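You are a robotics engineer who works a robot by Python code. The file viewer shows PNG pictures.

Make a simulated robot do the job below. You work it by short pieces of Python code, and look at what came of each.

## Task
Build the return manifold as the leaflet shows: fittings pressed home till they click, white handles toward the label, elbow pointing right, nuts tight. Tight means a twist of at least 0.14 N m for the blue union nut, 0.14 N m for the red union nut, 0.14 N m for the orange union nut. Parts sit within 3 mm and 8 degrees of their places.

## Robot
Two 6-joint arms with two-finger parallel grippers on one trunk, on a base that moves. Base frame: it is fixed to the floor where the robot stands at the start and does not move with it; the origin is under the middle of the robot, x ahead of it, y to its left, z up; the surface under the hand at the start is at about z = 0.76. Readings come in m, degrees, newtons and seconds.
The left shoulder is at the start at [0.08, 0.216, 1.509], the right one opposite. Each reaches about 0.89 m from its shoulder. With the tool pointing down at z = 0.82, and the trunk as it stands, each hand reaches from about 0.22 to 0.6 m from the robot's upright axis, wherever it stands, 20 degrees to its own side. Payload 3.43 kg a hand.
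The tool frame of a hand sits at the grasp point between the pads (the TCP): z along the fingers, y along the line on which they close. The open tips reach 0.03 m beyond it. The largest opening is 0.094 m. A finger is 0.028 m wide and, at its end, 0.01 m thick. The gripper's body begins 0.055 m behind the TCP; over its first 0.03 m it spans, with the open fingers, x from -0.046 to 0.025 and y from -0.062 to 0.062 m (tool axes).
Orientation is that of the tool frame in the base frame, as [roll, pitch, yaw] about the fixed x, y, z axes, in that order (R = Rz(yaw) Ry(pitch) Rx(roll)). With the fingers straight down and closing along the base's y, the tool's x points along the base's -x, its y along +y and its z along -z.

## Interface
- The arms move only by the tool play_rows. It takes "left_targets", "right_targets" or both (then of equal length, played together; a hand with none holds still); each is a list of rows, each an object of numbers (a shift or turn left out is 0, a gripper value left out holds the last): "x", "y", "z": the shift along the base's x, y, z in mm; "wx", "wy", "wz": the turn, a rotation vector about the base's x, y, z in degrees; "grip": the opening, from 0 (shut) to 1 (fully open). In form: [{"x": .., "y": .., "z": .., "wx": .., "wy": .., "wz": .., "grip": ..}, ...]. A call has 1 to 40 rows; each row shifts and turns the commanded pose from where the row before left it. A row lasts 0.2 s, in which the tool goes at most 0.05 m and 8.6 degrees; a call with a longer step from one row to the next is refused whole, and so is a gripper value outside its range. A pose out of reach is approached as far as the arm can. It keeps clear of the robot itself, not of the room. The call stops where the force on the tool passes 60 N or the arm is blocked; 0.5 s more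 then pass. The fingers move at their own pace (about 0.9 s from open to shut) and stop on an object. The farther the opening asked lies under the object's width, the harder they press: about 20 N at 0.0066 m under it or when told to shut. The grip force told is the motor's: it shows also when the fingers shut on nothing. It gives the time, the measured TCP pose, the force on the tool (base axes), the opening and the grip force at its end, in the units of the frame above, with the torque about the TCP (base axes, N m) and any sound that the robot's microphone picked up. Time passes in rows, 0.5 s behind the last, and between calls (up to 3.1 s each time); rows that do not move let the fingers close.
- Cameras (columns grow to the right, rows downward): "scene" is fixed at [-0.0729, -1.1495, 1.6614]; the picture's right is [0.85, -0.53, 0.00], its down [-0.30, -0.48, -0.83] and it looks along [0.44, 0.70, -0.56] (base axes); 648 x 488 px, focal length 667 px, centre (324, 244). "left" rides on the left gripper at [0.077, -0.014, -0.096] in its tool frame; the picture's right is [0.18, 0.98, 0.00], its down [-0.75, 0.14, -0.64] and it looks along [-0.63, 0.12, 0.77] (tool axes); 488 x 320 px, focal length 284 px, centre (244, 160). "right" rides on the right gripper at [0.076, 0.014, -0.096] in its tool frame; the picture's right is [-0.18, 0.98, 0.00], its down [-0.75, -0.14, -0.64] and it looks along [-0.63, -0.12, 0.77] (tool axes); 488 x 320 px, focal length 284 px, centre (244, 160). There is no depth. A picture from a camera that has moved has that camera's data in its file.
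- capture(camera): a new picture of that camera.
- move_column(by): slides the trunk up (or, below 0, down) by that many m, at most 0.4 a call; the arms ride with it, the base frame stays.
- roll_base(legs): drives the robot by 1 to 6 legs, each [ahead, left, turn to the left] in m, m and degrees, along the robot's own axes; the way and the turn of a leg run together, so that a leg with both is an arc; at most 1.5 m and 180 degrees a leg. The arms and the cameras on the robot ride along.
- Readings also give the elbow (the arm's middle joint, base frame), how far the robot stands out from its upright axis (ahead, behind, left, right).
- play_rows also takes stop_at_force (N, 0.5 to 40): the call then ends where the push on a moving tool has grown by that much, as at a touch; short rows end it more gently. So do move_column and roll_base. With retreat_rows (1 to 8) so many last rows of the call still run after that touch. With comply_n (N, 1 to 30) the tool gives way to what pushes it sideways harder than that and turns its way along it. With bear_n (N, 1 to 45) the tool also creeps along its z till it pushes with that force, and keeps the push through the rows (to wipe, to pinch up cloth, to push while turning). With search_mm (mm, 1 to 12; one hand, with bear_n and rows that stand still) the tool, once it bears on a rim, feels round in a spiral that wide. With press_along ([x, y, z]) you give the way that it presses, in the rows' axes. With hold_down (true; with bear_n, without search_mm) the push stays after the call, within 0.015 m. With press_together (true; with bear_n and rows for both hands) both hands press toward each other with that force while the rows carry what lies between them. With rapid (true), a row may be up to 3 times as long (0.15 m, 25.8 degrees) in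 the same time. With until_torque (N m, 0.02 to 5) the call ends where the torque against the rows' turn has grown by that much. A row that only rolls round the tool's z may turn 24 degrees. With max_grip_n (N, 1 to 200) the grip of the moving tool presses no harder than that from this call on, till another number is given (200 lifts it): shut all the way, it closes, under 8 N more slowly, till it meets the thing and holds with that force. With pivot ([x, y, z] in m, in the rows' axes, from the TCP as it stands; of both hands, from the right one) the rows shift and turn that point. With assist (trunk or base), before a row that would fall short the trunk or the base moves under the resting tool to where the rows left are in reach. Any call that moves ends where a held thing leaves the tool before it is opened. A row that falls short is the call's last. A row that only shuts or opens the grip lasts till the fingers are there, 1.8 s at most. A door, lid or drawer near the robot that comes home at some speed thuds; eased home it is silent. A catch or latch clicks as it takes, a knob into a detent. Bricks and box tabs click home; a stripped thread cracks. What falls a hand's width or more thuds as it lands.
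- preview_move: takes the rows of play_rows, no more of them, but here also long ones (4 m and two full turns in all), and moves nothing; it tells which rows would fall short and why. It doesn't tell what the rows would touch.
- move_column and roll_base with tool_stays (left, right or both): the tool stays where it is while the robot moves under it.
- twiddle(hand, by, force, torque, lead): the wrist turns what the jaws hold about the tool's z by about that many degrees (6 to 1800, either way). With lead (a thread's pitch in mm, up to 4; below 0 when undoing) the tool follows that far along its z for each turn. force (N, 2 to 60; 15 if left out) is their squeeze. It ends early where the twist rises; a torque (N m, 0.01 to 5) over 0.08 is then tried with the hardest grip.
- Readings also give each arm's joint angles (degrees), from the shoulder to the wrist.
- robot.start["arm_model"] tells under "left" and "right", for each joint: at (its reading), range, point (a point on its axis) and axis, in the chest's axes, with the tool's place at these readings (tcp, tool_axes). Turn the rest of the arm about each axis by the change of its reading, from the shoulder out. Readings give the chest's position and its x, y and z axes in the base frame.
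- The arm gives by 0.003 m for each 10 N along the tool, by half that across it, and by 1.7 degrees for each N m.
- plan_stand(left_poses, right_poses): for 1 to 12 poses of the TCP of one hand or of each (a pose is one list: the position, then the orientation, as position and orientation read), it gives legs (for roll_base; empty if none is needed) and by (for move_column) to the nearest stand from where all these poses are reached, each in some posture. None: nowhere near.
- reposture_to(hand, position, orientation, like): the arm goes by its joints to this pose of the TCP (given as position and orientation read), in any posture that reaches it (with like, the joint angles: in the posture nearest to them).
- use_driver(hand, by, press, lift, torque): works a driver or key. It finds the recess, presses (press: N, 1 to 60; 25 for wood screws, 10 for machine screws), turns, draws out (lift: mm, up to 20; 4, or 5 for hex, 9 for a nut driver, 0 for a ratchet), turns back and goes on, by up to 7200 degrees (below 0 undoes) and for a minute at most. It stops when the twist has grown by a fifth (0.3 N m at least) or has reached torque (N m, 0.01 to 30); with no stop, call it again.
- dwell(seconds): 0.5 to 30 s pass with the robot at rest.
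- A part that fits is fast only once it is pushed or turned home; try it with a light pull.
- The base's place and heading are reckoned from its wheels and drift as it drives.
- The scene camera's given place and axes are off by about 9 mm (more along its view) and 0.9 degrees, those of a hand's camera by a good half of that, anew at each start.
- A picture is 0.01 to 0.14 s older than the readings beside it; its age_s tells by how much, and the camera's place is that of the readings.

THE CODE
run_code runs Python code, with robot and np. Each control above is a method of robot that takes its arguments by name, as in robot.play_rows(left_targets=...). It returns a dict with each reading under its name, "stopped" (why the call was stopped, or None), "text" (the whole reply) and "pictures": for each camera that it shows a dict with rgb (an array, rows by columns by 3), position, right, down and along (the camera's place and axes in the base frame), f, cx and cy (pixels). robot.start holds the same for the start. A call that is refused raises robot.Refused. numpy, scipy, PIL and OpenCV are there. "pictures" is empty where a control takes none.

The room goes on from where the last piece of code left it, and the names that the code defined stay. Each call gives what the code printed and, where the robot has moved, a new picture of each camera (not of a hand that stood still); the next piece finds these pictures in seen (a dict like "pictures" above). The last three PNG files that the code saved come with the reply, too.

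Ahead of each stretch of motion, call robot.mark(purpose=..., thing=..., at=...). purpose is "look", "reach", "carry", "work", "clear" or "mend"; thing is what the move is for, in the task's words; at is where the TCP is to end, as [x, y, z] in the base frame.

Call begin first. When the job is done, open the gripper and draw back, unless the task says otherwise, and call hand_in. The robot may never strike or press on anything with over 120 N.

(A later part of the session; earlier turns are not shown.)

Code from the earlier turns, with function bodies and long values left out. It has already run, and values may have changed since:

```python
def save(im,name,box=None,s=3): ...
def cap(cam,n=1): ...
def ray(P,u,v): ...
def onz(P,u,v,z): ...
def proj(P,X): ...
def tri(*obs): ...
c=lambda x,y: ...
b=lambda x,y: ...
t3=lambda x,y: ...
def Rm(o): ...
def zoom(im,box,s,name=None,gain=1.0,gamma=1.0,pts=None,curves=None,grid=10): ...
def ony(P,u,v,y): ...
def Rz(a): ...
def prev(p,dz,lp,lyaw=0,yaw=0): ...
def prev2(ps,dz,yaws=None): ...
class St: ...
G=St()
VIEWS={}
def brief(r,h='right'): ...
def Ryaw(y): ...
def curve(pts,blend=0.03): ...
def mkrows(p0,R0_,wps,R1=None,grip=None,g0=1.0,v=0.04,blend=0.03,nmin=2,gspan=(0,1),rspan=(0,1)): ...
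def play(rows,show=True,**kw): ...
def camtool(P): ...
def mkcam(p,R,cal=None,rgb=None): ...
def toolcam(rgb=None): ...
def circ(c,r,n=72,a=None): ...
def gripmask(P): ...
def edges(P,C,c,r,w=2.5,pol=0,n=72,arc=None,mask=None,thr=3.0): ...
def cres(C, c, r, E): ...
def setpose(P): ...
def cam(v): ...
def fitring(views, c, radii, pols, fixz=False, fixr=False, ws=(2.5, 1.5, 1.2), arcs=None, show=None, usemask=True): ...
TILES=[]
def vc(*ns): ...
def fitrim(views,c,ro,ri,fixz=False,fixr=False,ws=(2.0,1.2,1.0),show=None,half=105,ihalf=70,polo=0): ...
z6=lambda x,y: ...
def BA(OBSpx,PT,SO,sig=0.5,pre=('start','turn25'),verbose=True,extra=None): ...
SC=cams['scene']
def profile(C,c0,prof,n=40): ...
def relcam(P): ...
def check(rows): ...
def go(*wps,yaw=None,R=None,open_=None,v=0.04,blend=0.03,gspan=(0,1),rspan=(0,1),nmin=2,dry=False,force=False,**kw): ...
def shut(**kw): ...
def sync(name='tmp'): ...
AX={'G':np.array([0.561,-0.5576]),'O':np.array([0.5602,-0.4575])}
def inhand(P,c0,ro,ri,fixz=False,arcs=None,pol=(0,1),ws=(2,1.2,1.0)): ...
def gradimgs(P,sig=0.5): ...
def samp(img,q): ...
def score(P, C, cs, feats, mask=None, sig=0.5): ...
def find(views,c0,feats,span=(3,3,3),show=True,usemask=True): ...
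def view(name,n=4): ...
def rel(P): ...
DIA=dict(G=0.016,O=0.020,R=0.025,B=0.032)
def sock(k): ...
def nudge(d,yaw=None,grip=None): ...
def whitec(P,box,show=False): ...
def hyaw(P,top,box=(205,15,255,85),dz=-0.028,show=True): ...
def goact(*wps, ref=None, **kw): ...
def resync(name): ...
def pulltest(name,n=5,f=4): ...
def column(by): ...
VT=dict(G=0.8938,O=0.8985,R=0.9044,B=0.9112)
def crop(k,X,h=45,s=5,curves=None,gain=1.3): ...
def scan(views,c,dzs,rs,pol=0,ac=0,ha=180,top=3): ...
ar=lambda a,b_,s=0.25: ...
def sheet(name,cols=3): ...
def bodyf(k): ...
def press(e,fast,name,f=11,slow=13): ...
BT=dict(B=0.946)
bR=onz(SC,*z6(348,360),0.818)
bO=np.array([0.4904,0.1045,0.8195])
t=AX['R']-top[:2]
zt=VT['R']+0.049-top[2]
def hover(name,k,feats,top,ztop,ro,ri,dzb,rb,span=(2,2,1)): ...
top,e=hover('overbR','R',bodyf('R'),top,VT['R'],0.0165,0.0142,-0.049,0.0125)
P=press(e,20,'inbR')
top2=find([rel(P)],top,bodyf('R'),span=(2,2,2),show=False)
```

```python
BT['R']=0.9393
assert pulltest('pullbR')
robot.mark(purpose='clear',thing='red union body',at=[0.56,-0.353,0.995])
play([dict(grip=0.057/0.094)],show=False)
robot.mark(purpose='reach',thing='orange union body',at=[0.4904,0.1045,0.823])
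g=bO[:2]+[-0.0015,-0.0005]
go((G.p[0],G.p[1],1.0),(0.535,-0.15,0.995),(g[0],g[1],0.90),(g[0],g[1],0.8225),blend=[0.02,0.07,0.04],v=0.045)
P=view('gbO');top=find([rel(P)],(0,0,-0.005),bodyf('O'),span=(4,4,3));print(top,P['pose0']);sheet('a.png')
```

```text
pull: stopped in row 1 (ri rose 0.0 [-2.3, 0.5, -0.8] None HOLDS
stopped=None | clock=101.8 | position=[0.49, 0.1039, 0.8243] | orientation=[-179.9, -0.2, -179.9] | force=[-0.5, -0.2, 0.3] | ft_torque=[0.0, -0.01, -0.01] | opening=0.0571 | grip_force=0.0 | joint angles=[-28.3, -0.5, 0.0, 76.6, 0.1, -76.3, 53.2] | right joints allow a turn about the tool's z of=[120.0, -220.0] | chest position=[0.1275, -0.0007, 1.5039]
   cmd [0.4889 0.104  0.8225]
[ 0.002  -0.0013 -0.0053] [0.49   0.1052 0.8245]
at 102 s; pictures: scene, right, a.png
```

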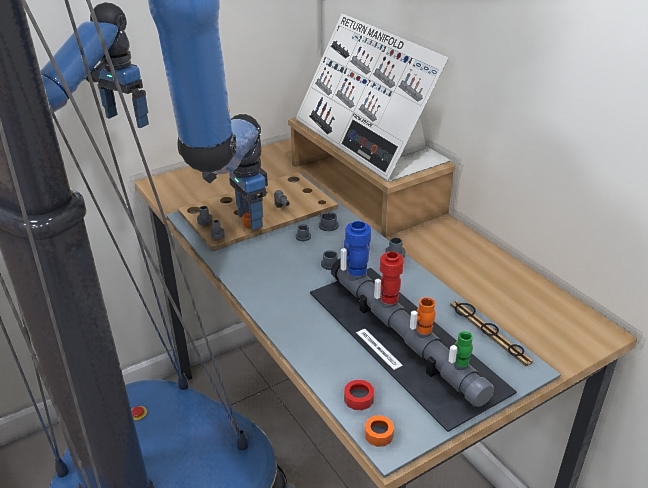

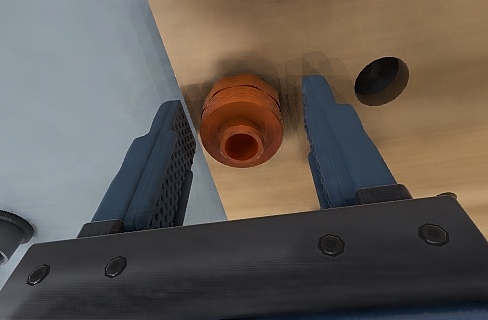

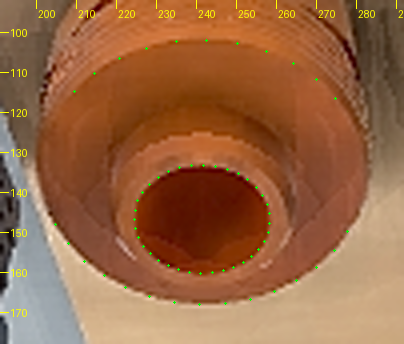

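```python
play([nudge((0.0015,-0.0013,-0.0005),grip=0.05/0.094),dict(grip=0.0)])
P=view('gbO2');top=find([rel(P)],(0,0,top[2]),bodyf('O'),span=(2,2,1),show=False);print(top)
robot.mark(purpose='carry',thing='orange union body to the orange valve',at=[0.56,-0.4575,0.952])
t=AX['O']-top[:2]+[0.0007,0.0005];zt=VT['O']+0.049-top[2]
go((G.p[0],G.p[1],0.90),(0.535,-0.15,1.022),(t[0],t[1],1.018),(t[0],t[1],zt+0.008),blend=[0.04,0.08,0.035],v=0.045)
top,e=hover('overbO','O',bodyf('O'),top,VT['O'],0.014,0.0117,-0.049,0.010)
```

```text
stopped=None | clock=103.0 | position=[0.4899, 0.103, 0.8224] | orientation=[-179.9, -0.2, -179.9] | force=[-0.4, 0.4, 1.9] | ft_torque=[-0.01, 0.02, 0.02] | opening=0.0398 | grip_force=19.9 | joint angles=[-28.0, -0.5, 0.0, 76.3, 0.1, -76.1, 52.8] | right joints allow a turn about the tool's z of=[120.0, -220.0] | chest position=[0.1273, -0.0007, 1.5039]
   cmd [0.4904 0.1027 0.822 ]
[ 0.001   0.0004 -0.0036]
stopped=None | clock=107.0 | position=[0.5608, -0.4583, 0.9599] | orientation=[180.0, -0.1, -179.9] | force=[0.0, 0.0, -0.2] | ft_torque=[0.0, 0.02, 0.03] | opening=0.0398 | grip_force=20.5 | joint angles=[72.4, 7.1, 0.0, 92.5, -0.1, -99.7, -47.5] | right joints allow a turn about the tool's z of=[220.0, -120.0] | chest position=[0.1273, -0.0003, 1.5039]
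   cmd [ 0.5601 -0.4574  0.9591]
in hand [ 0.0012  0.0004 -0.0035] pose [ 0.5603 -0.4572  0.96  ] err [-0.0011 -0.0007]
at 107 s; pictures: scene, right, a.png
```

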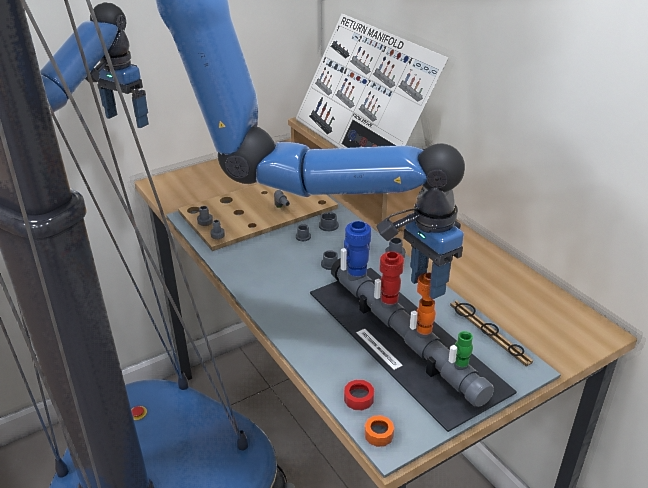

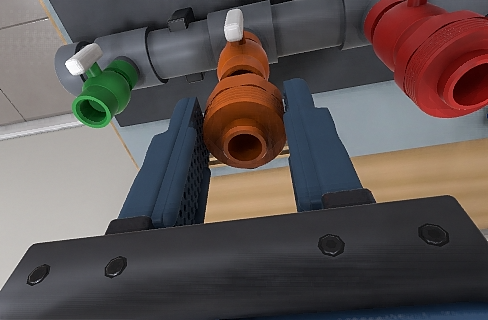

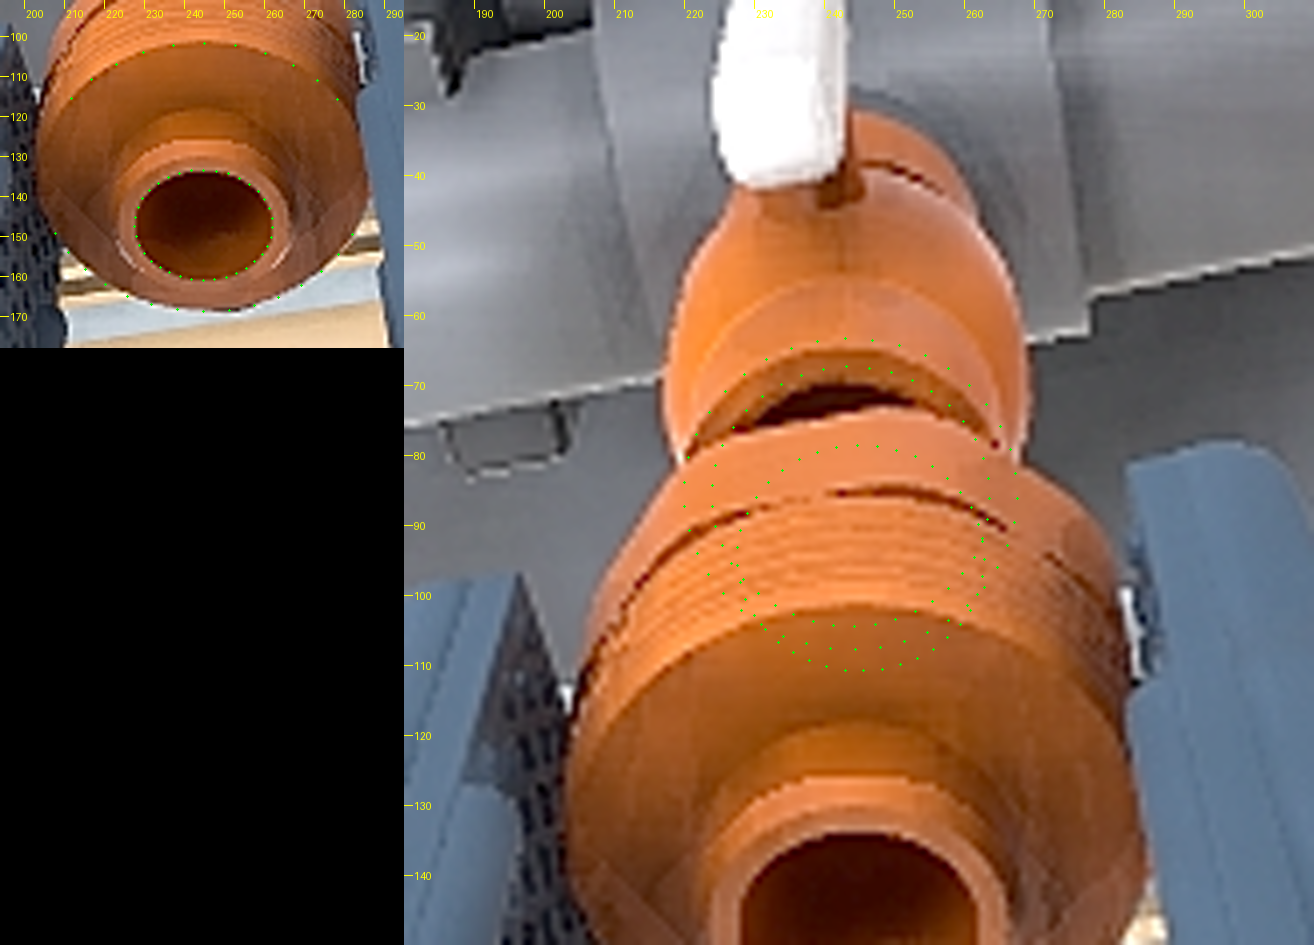

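```python
P=VIEWS['overbO']
v_=find([(P,cam('overbO'))],np.r_[AX['O'],VT['O']],[(0,0.014,0,180,65),(0,0.0117,1,180,35)],span=(2,2,0),show=False,usemask=False);print(v_)
AX['O']=np.array([0.561,-0.4577]);e=v_[:2]-top[:2]-P['pose0'][:2];print(e);assert np.abs(e).max()<0.002
robot.mark(purpose='work',thing='press orange union body home',at=[0.56,-0.458,0.937])
P=press(e,20,'inbO');top2=find([rel(P)],top,bodyf('O'),span=(2,2,2),show=False);print(top2,P['pose0']+top2)
```

```text
[ 0.5611 -0.4582  0.8985]
[-0.0004 -0.0014]
press: stopped in row 17  of 21 heard snap [0.5595, -0.4577, 0.9378] [180.0, -0.2, -179.9] [-2.8, 0.7, 1.9] 0.0398
[ 0.001   0.0005 -0.0032] [ 0.5601 -0.4573  0.9349]
at 111 s; pictures: scene, right
```

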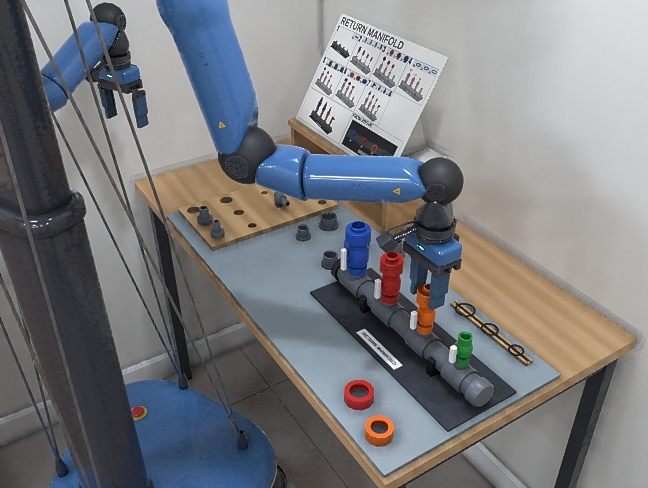

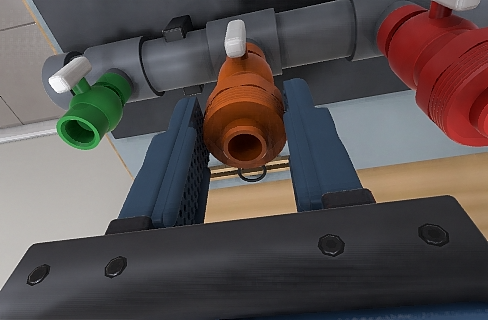

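```python
BT['O']=0.9343
ring0=dict(B=tri((cam('nearPG'),351,137.5),(cam('overPG'),406,153),(cam('inbB'),58,115),(cam('nearPB'),103,176))[0],
           R=tri((cam('overPG'),341,163),(cam('inPG'),345,173),(cam('nearPR'),128,170),(cam('nearPB'),54,183))[0],
           O=tri((cam('overPO'),251,171),(cam('nearPR'),77,178),(cam('inPR'),113,197),(cam('nearPB'),12,189))[0])
print(ring0)
RV=dict(B=('nearPG','overPG','twPG','inbB','overbB','nearPB'),R=('overPG','twPG','nearPR','nearPB','inPB'),O=('overPO','inPO2','nearPR','inPR','overPR','inPB'))
RING={}
for k,r0 in (('B',0.0185),('R',0.015),('O',0.0125)):
    RING[k]=fitring(vc(*RV[k]),ring0[k],(r0+0.0012,r0-0.0012),(1,-1),ws=(2.5,1.5,1,1),show=True);print(k,RING[k])
sheet('a.png')
zoom(VIEWS['twPG']['rgb'],(300,130,460,210),10,'b.png',gain=1.2,gamma=0.8)
zoom(VIEWS['gbB']['rgb'],(0,40,60,110),10,'c.png',gain=1.3,gamma=0.7)
```

```text
{'B': array([ 0.7116, -0.4078,  0.778 ]), 'R': array([ 0.7104, -0.4774,  0.7804]), 'O': array([ 0.6582, -0.4773,  0.8424])}
B (array([ 0.7115, -0.4078,  0.7796]), array([0.0211, 0.017 ]), 0.61, 837)
R (array([ 0.712 , -0.478 ,  0.7796]), array([0.018 , 0.0134]), 0.38, 479)
O (array([ 0.6589, -0.4773,  0.8417]), array([0.014 , 0.0118]), 0.7, 389)
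at 111 s; pictures: a.png, b.png, c.png
```

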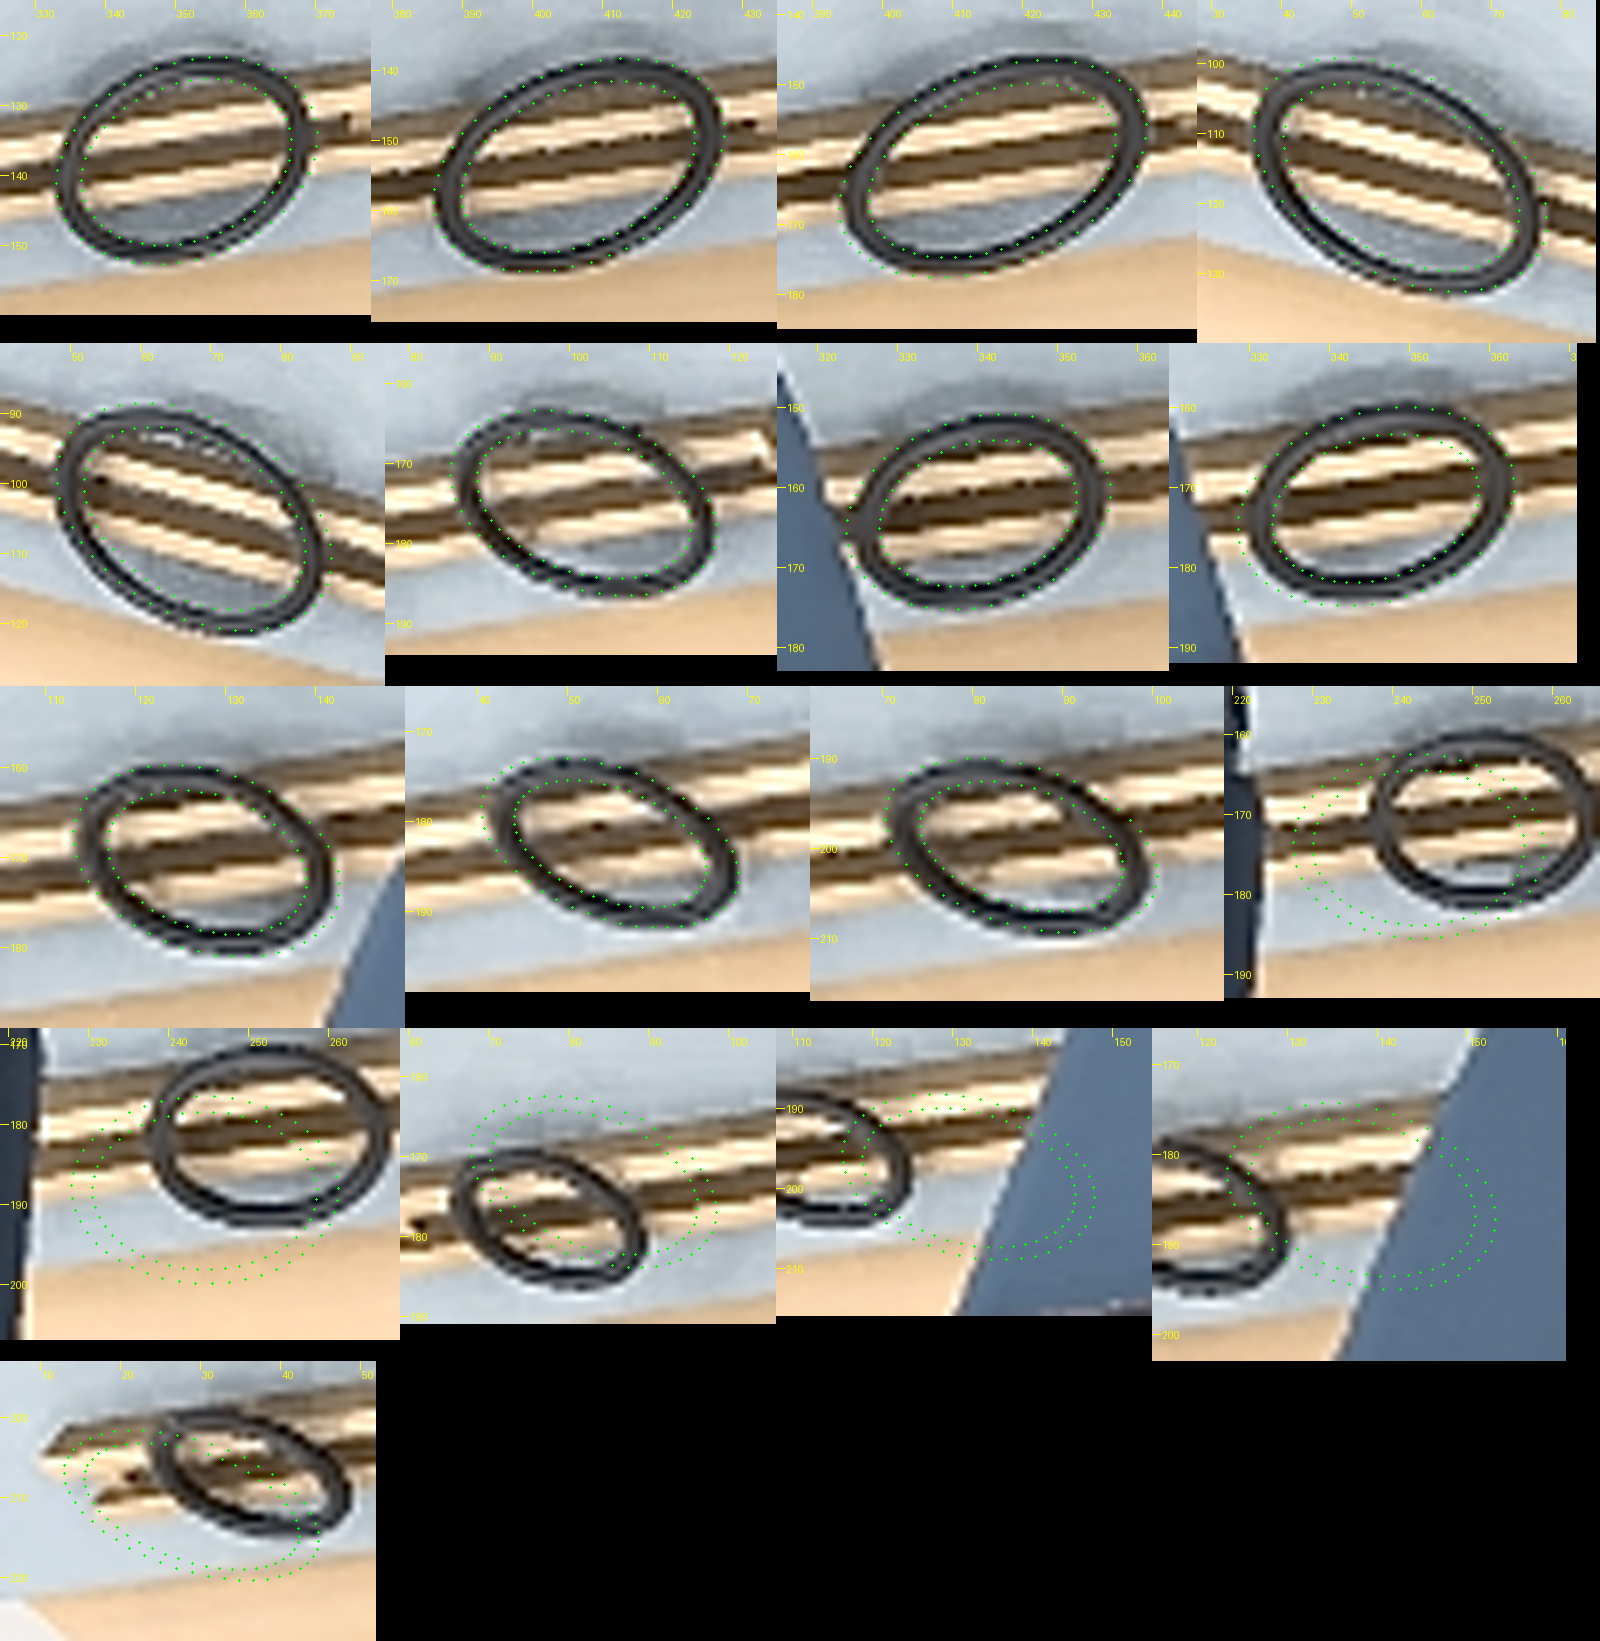

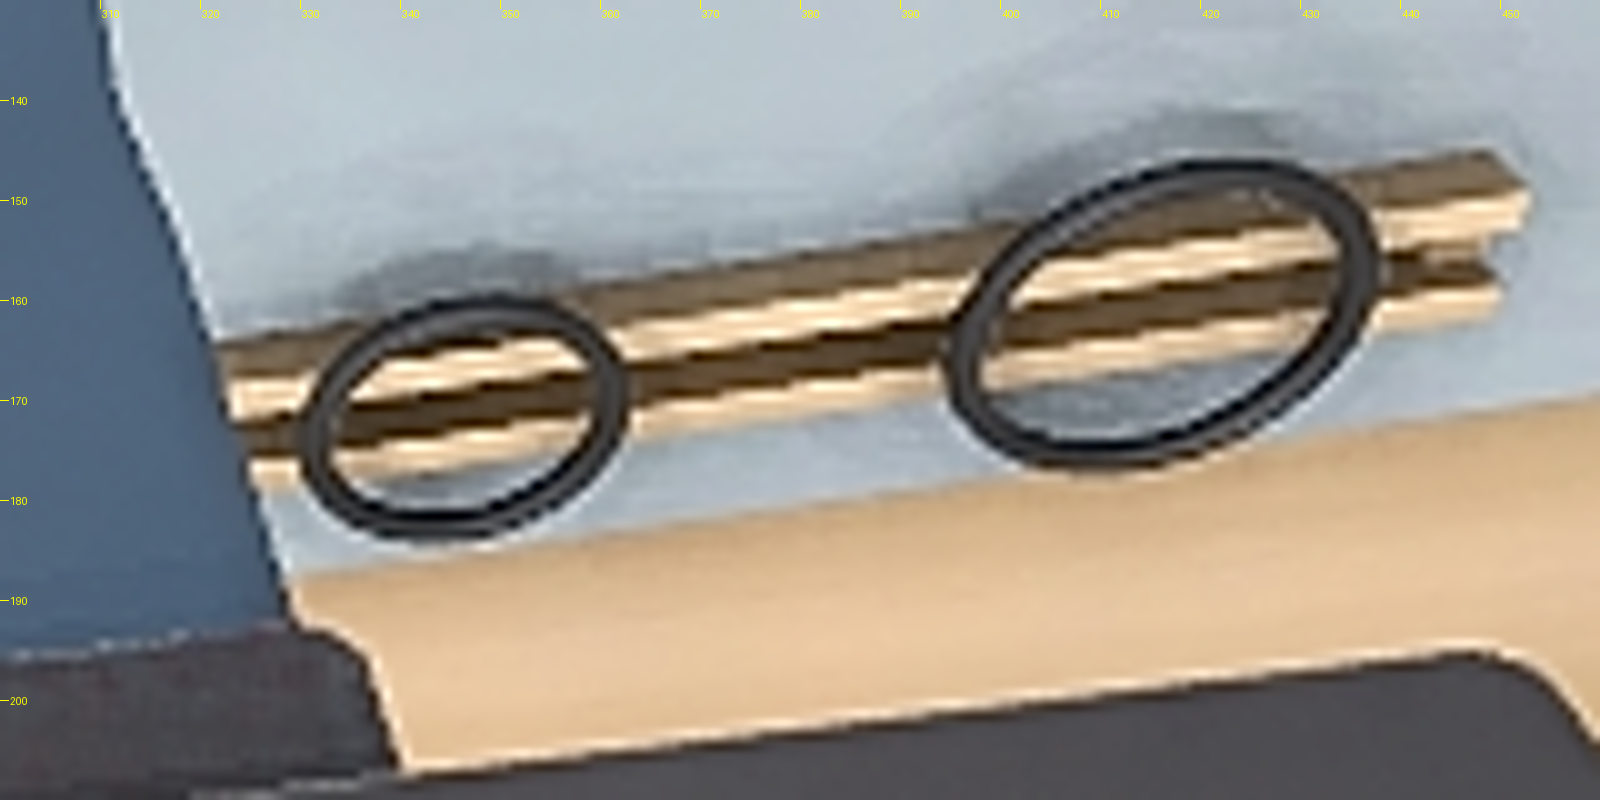

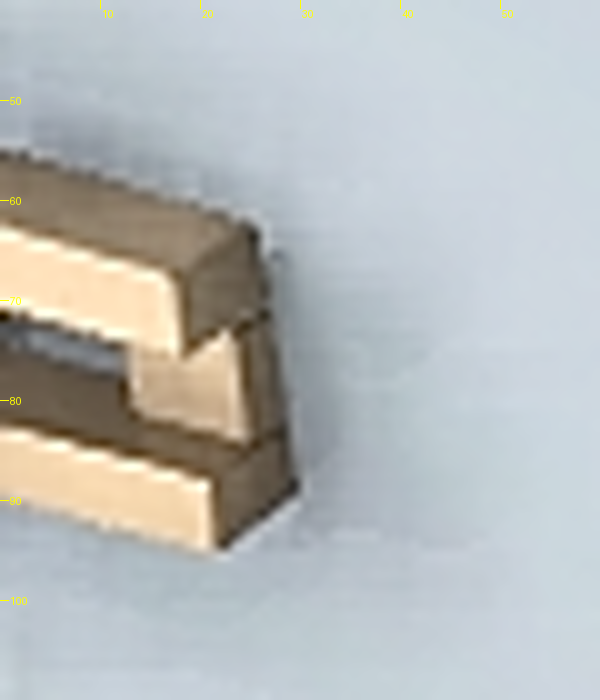

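```python
k='O';RV[k]=('nearPR','inPR','overPR','inPB','nearPB')
RING[k]=fitring(vc(*RV[k]),(0.7125,-0.548,0.7796),(0.0148,0.0112),(1,-1),ws=(2.5,1.5,1,1),show=True);print(RING[k]);sheet('a.png')
# rack corners seen in two views
print('rail top corner',tri((cam('gbB'),18,67.3),(cam('twPG'),453,149)))
print('far rail top corner',tri((cam('gbB'),21.5,95),(cam('twPG'),449.5,161.7)))
print('rail foot corner',tri((cam('gbB'),26,62.5),(cam('twPG'),449,145)))
```

```text
(array([ 0.7139, -0.5501,  0.7779]), array([0.0158, 0.0107]), 0.39, 591)
rail top corner (array([ 0.7017, -0.3732,  0.7778]), [0.0002, 0.0002])
far rail top corner (array([ 0.7177, -0.3732,  0.7788]), [0.0001, 0.0001])
rail foot corner (array([ 0.7019, -0.3733,  0.7708]), [0.0002, 0.0002])
at 111 s; pictures: a.png
```

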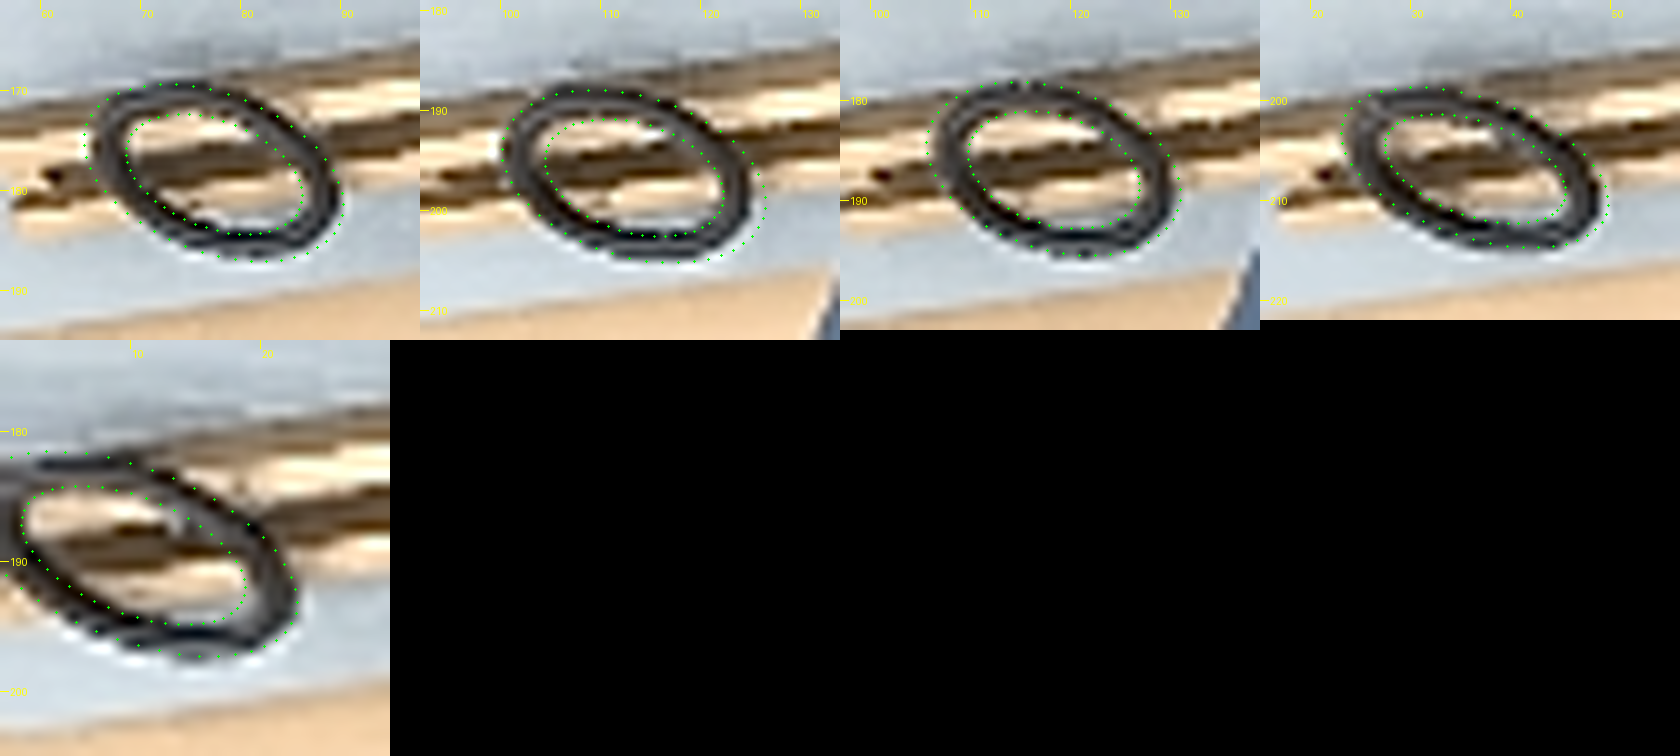

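```python
assert pulltest('pullbO',f=5)
robot.mark(purpose='clear',thing='orange union body',at=[0.56,-0.458,0.98])
play([dict(grip=0.052/0.094)],show=False)
robot.mark(purpose='reach',thing='small O-ring (orange union)',at=[0.7125,-0.5485,0.806])
go((G.p[0],G.p[1],0.985),(0.63,-0.50,0.98),(0.7125,-0.5485,0.945),yaw=-90,open_=0.046,gspan=(0.4,1),rspan=(0.15,1),blend=[0.012,0.04],v=0.04)
P=view('hovrO')
column(-0.132)
P=view('grO')
RM=dict(B=0.019,R=0.0155,O=0.013)
def ringfit(views,c0,k,a=0.0016,span=(3,3,3),show=True,arcs=((0,180),)):
    # dark tube: brightness falls at the inner edge and rises at the outer one
    fe=[]
    for ac,ha in arcs: fe+=[(0,RM[k]+a*1.15,1,ac,ha),(0,RM[k]-a*1.15,-1,ac,ha)]
    return find(views,c0,fe,span=span,show=show,usemask=False)
c1=ringfit([(P,cam('grO'))],(0.7125,-0.5485,0.7797),'O');print(c1,'rel',c1-P['pose0'])
c2=ringfit([(P,cam('grO'))],(0.7125,-0.5485,0.7797),'O',span=(3,3,0),show=False);print(c2,'rel',c2-P['pose0'])
sheet('a.png')
```

```text
pull: stopped in row 5 (ri rose 0.0 [-1.2, 0.7, -2.4] None HOLDS
stopped=None | clock=117.0 | position=[0.7133, -0.5489, 0.9463] | orientation=[-179.8, -0.1, 89.9] | force=[0.1, -0.2, -0.4] | ft_torque=[0.01, -0.02, 0.02] | opening=0.0461 | grip_force=0.0 | joint angles=[67.2, 43.2, 0.0, 32.5, 0.0, -75.9, 47.8] | right joints allow a turn about the tool's z of=[120.0, -220.0] | chest position=[0.1272, -0.0, 1.5042]
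   cmd [ 0.7125 -0.5485  0.945 ]
stopped=None | clock=119.1 | position=[0.7135, -0.5485, 0.8146] | orientation=[-179.9, -0.1, 89.9] | force=[-1.0, -0.9, 0.2] | ft_torque=[0.02, 0.02, -0.01] | opening=0.0461 | grip_force=0.0 | joint angles=[67.2, 43.1, 0.0, 32.7, 0.0, -76.0, 47.7] | chest position=[0.1266, -0.001, 1.3721]
[ 0.7127 -0.5489  0.7803] rel [-0.0007 -0.001  -0.0343]
[ 0.7126 -0.5493  0.7797] rel [-0.0008 -0.0014 -0.0349]
at 119 s; pictures: scene, right, left, a.png
```

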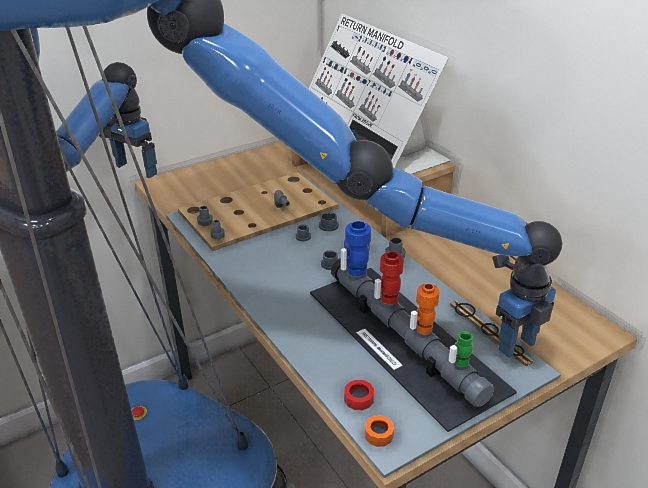

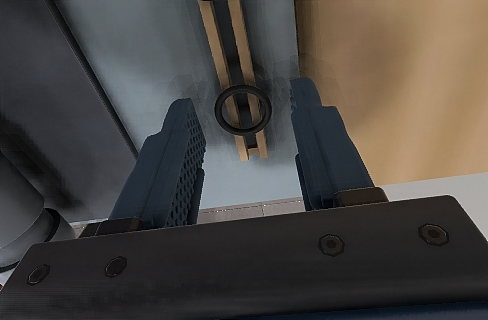

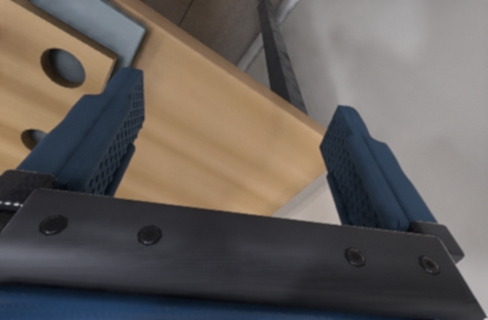

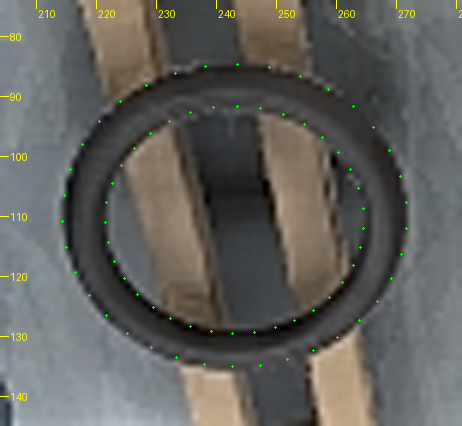

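```python
play([nudge((-0.0008,-0.0011,-0.004)),nudge((0,0,-0.004),grip=0.038/0.094)],show=False)
shut(max_grip_n=7)
P=view('grO2');c1=ringfit([rel(P)],(0,0,-0.0265),'O',arcs=((0,55),(180,55)));print(c1,P['pose0']);sheet('a.png')
```

```text
stopped=None | clock=121.8 | position=[0.7131, -0.5493, 0.8048] | orientation=[-179.8, -0.1, 89.9] | force=[-0.7, 0.0, -0.3] | mean force=[0.03, 0.04, -0.05] | ft_torque=[0.0, 0.04, -0.01] | opening=0.0297 | grip_force=6.0 | joint angles=[67.3, 44.7, 0.0, 28.2, -0.1, -73.0, 47.6] | right joints allow a turn about the tool's z of=[120.0, -220.0] | chest position=[0.1269, -0.0011, 1.3721]
   cmd [ 0.7117 -0.5496  0.8049]
[ 0.0001 -0.0012 -0.0268] [ 0.7131 -0.5488  0.8059]
at 122 s; pictures: scene, right, a.png
```

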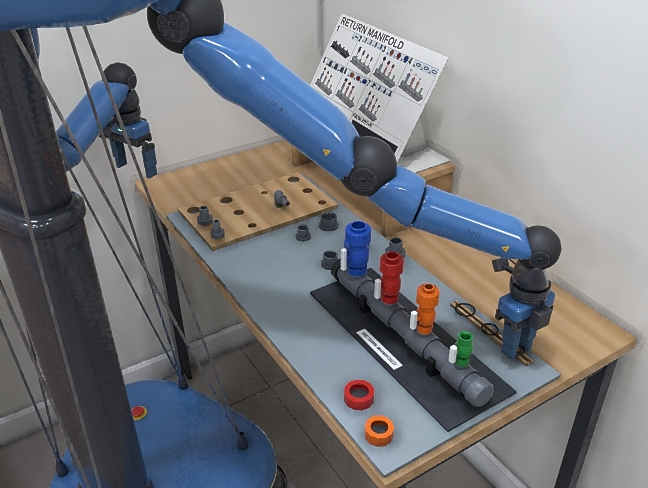

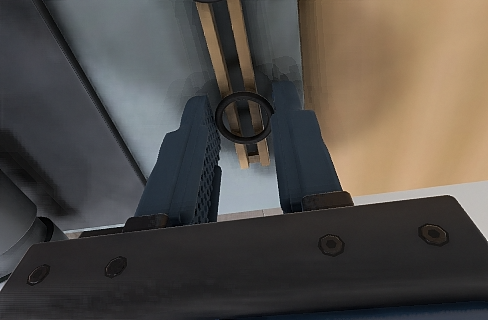

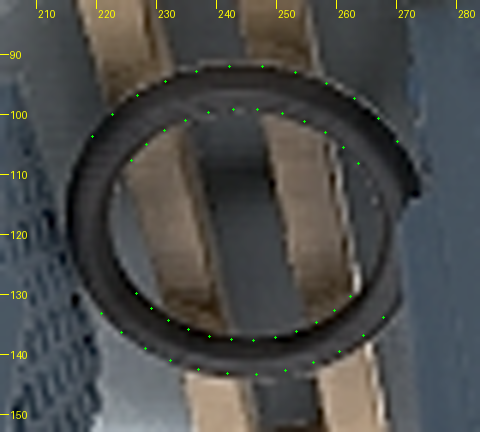

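```python
robot.mark(purpose='carry',thing='small O-ring to the orange union body',at=[0.561,-0.457,0.959])
column(0.066)
AX['O']=np.array([0.5606,-0.4576])
t=AX['O']-c1[:2]
go((0.69,-0.535,0.975),(t[0],t[1],0.978),(t[0],t[1],0.971),blend=[0.05,0.01],v=0.04)
P=view('overrO');c2=ringfit([rel(P)],c1,'O',arcs=((0,55),(180,55)));print(c2,P['pose0'])
C=cam('overrO')
def bodyprof(k):
    r=DIA[k]/2;return [(0,r-0.0025),(-0.007,r+0.0085)]
TILES.append(zoom(P['rgb'],(185,45,305,160),8,gain=1.4,gamma=0.75,curves=profile(C,np.r_[AX['O'],BT['O']],bodyprof('O'))));sheet('a.png')
```

```text
stopped=None | clock=123.2 | position=[0.7123, -0.5494, 0.8698] | orientation=[-179.8, -0.1, 89.9] | force=[-1.3, 0.2, -0.1] | ft_torque=[0.01, 0.02, -0.04] | opening=0.0297 | grip_force=5.9 | joint angles=[67.3, 44.5, 0.0, 28.8, -0.1, -73.4, 47.6] | chest position=[0.1281, -0.0009, 1.4358]
stopped=None | clock=125.4 | position=[0.5627, -0.4575, 0.9741] | orientation=[-179.9, -0.1, 89.9] | force=[0.7, 0.2, 0.4] | ft_torque=[-0.01, -0.02, -0.02] | opening=0.0297 | grip_force=6.1 | joint angles=[72.1, 9.5, 0.0, 104.4, -0.1, -114.0, 42.8] | right joints allow a turn about the tool's z of=[130.0, -210.0] | chest position=[0.1284, -0.0011, 1.4358]
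   cmd [ 0.5605 -0.4564  0.971 ]
[ 0.0001 -0.001  -0.0266] [ 0.5625 -0.4564  0.9745]
at 125 s; pictures: scene, right, left, a.png
```

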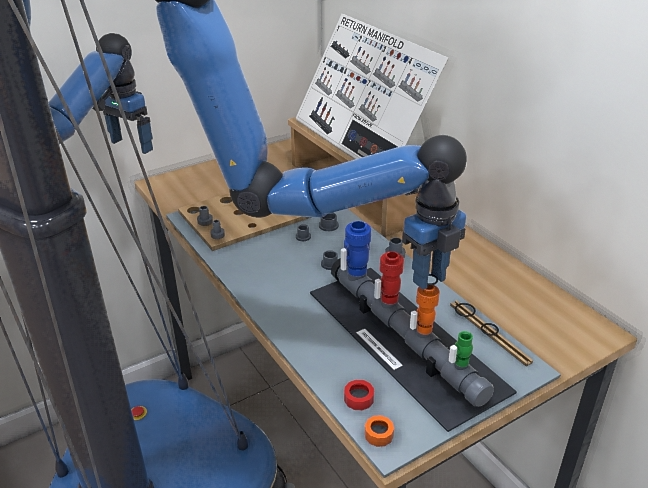

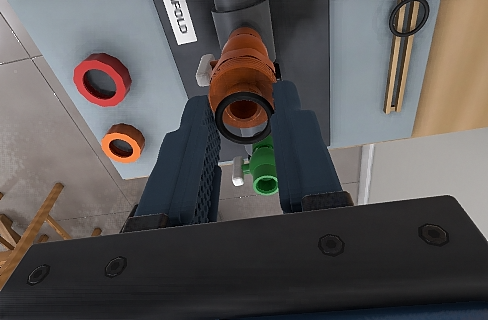

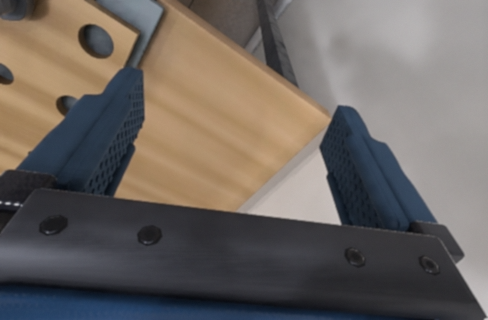

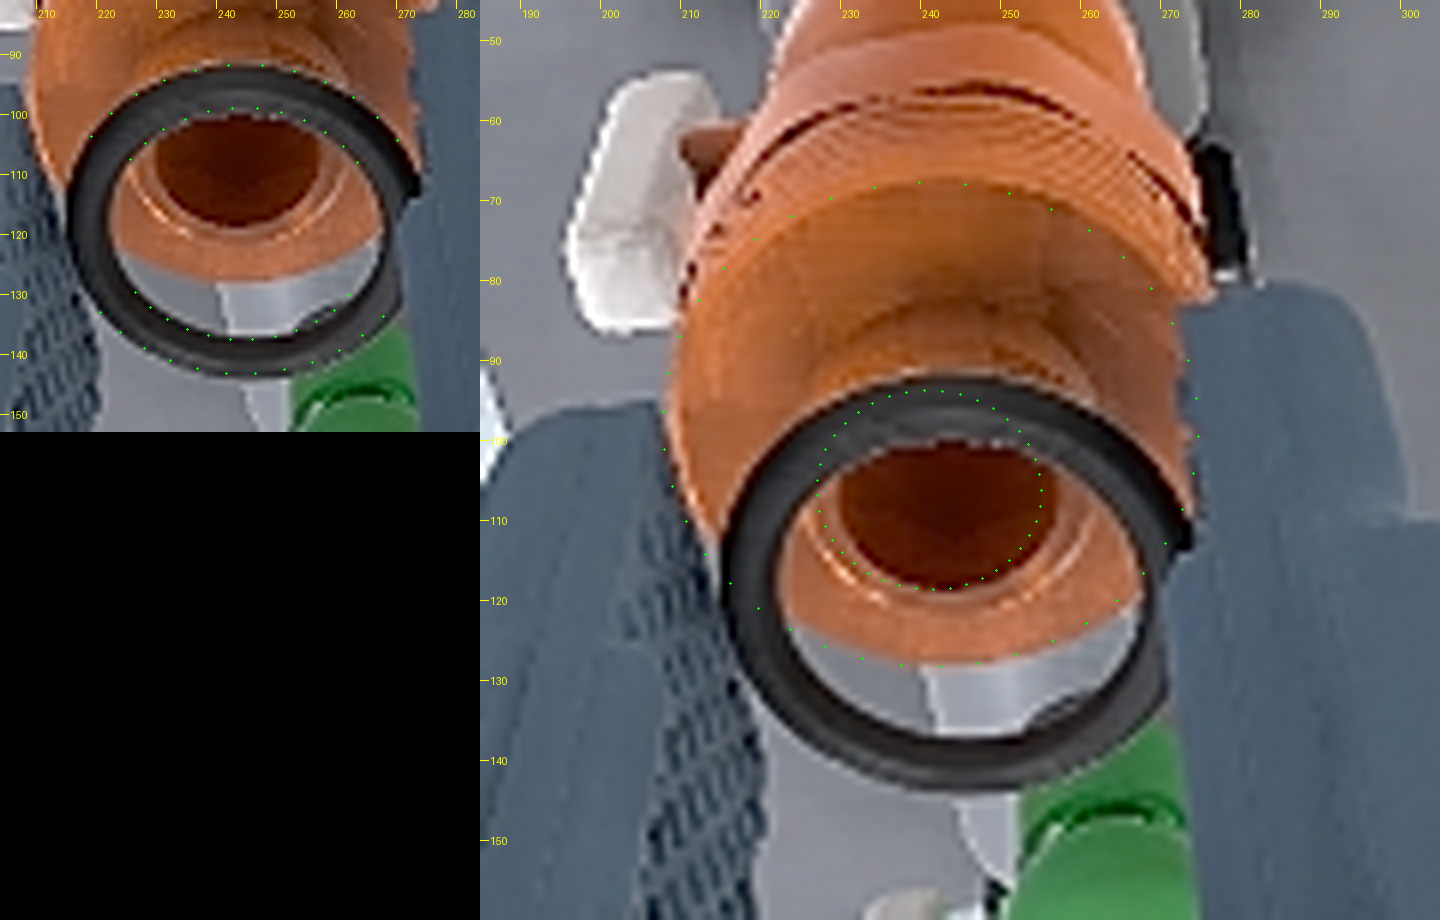

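```python
def bodytop(name,k,span=(3,3,0)):
    r=DIA[k]/2;P=VIEWS[name]
    return find([(P,cam(name))],np.r_[AX[k],BT[k]],[(0,r-0.0025,1,0,85),(-0.007,r+0.0085,0,0,25),(-0.007,r+0.0085,0,180,75)],span=span,usemask=False)
b_=bodytop('overrO','O');print(b_,bodytop('overrO','O',(3,3,2)))
P=VIEWS['overrO'];e=b_[:2]-c2[:2]-P['pose0'][:2];print(e);assert np.abs(e).max()<0.0025
dz=(P['pose0'][2]-(BT['O']-0.007+0.030+0.001))*1000;print(dz)
r=play([dict(x=float(e[0]*1000),y=float(e[1]*1000),z=-dz/7)]+[dict(z=-dz/7)]*6,stop_at_force=2.5)
P=view('inrO');c3=ringfit([rel(P)],c2,'O',arcs=((0,55),(180,55)),show=False);print(c3,P['pose0'])
TILES.append(zoom(P['rgb'],(185,55,305,170),8,gain=1.4,gamma=0.75));sheet('a.png')
```

```text
[ 0.5618 -0.4577  0.9343] [ 0.562  -0.4572  0.9354]
[-0.0008 -0.0003]
16.202998482870324
stopped=None | clock=127.3 | position=[0.5603, -0.457, 0.9584] | orientation=[-179.9, 0.0, 89.9] | force=[-0.2, -0.7, 1.6] | ft_torque=[-0.05, 0.0, -0.03] | opening=0.0297 | grip_force=5.5 | joint angles=[72.2, 8.6, 0.0, 102.5, -0.1, -111.1, 42.7] | right joints allow a turn about the tool's z of=[130.0, -210.0] | chest position=[0.128, -0.0009, 1.4358]
   cmd [ 0.5597 -0.4567  0.9548]
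[ 0.0009  0.0002 -0.0228] [ 0.5603 -0.4561  0.9581]
at 127 s; pictures: scene, right, a.png
```

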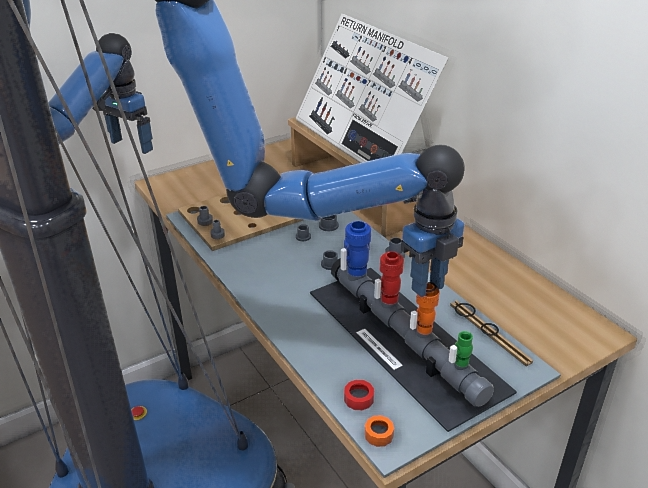

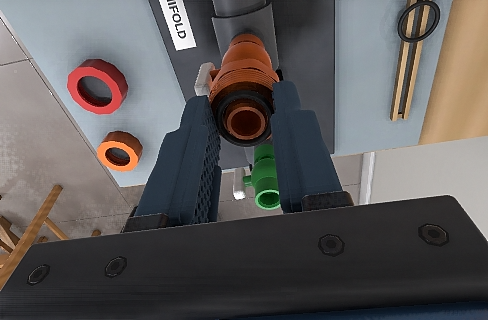

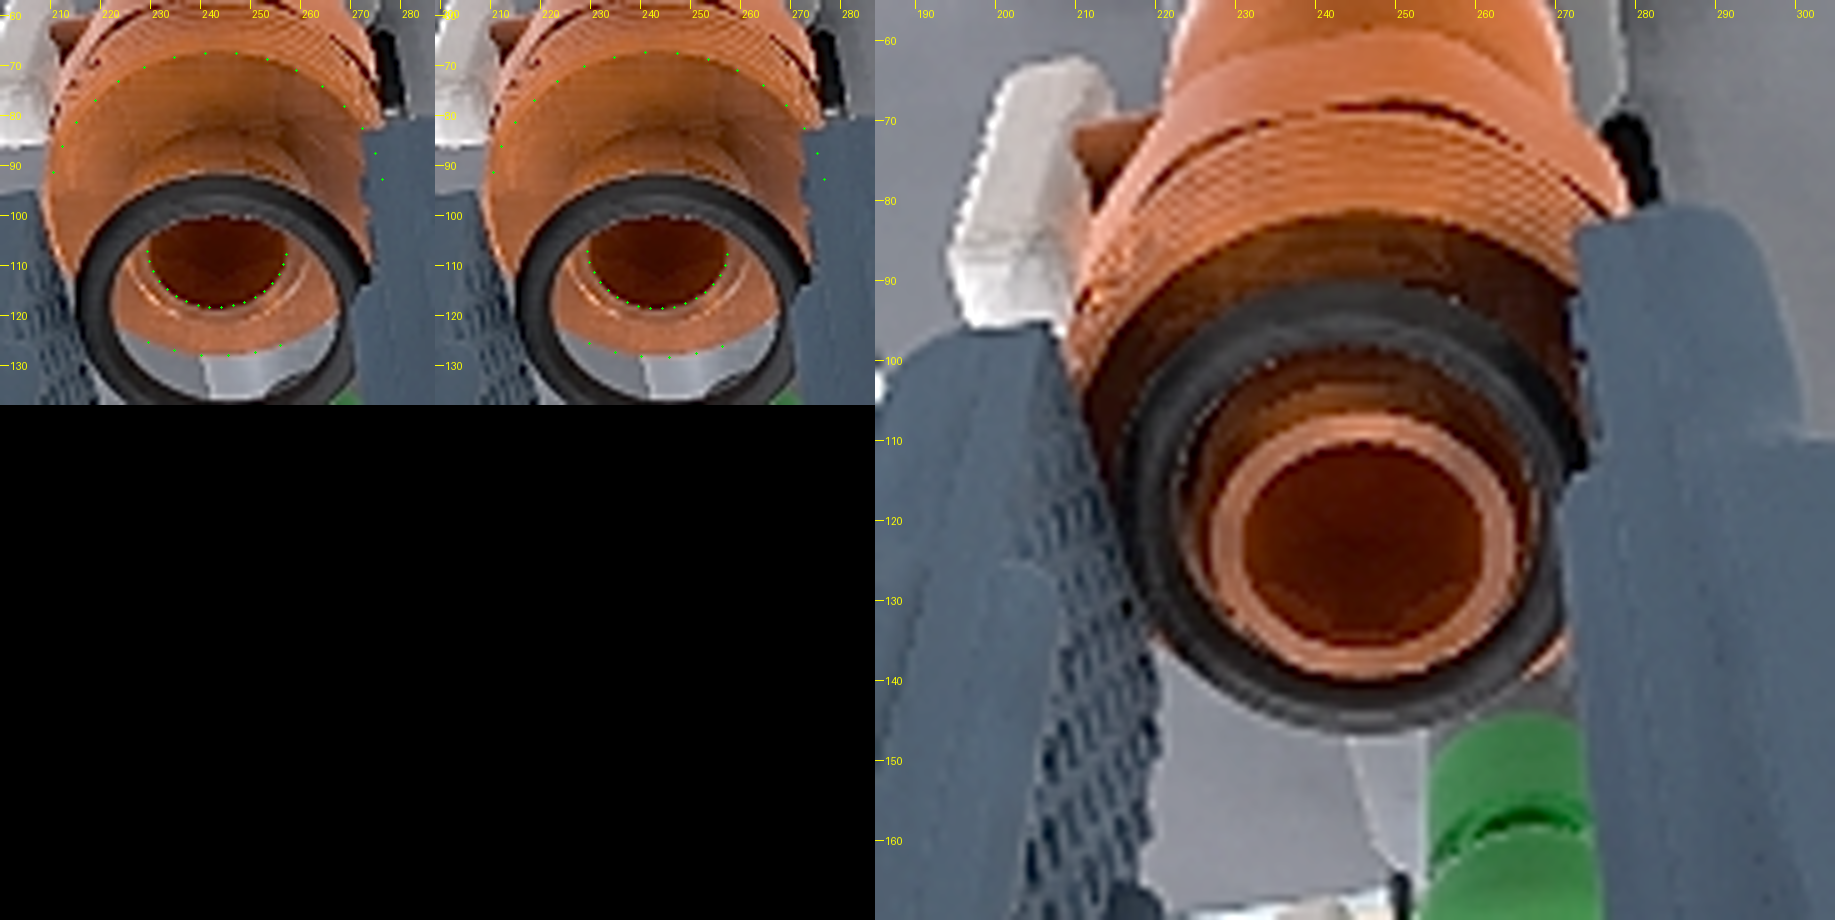

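```python
robot.mark(purpose='clear',thing='small O-ring',at=[0.561,-0.457,0.978])
play([dict(grip=0.05/0.094)])
P=view('relrO');C=cam('relrO')
b_=find([(P,C)],np.r_[AX['O'],BT['O']],bodyf('O'),span=(3,3,2),usemask=False,show=False);print(b_)
c3=ringfit([(P,C)],b_-[0,0,0.005],'O',span=(2,2,2),arcs=((180,110),),show=False);print('ring - top',c3-b_)
TILES.append(zoom(P['rgb'],(185,55,305,170),8,gain=1.6,gamma=0.7,curves=profile(C,b_,[(-0.0054,0.0148),(-0.0054,0.0112)])));sheet('a.png')
```

```text
stopped=None | clock=128.0 | position=[0.5605, -0.4569, 0.958] | orientation=[-179.8, 0.0, 89.9] | force=[-0.1, 0.3, 0.2] | mean force=[-0.37, -0.28, 0.04] | ft_torque=[-0.01, 0.03, -0.02] | opening=0.0497 | grip_force=0.0 | joint angles=[72.2, 8.6, 0.0, 102.4, -0.1, -111.1, 42.7] | right joints allow a turn about the tool's z of=[130.0, -210.0] | chest position=[0.1281, -0.0008, 1.4358]
   cmd [ 0.5597 -0.4567  0.9548]
[ 0.5611 -0.4578  0.9346]
ring - top [-0.0001  0.0002 -0.0054]
at 128 s; pictures: scene, right, a.png
```

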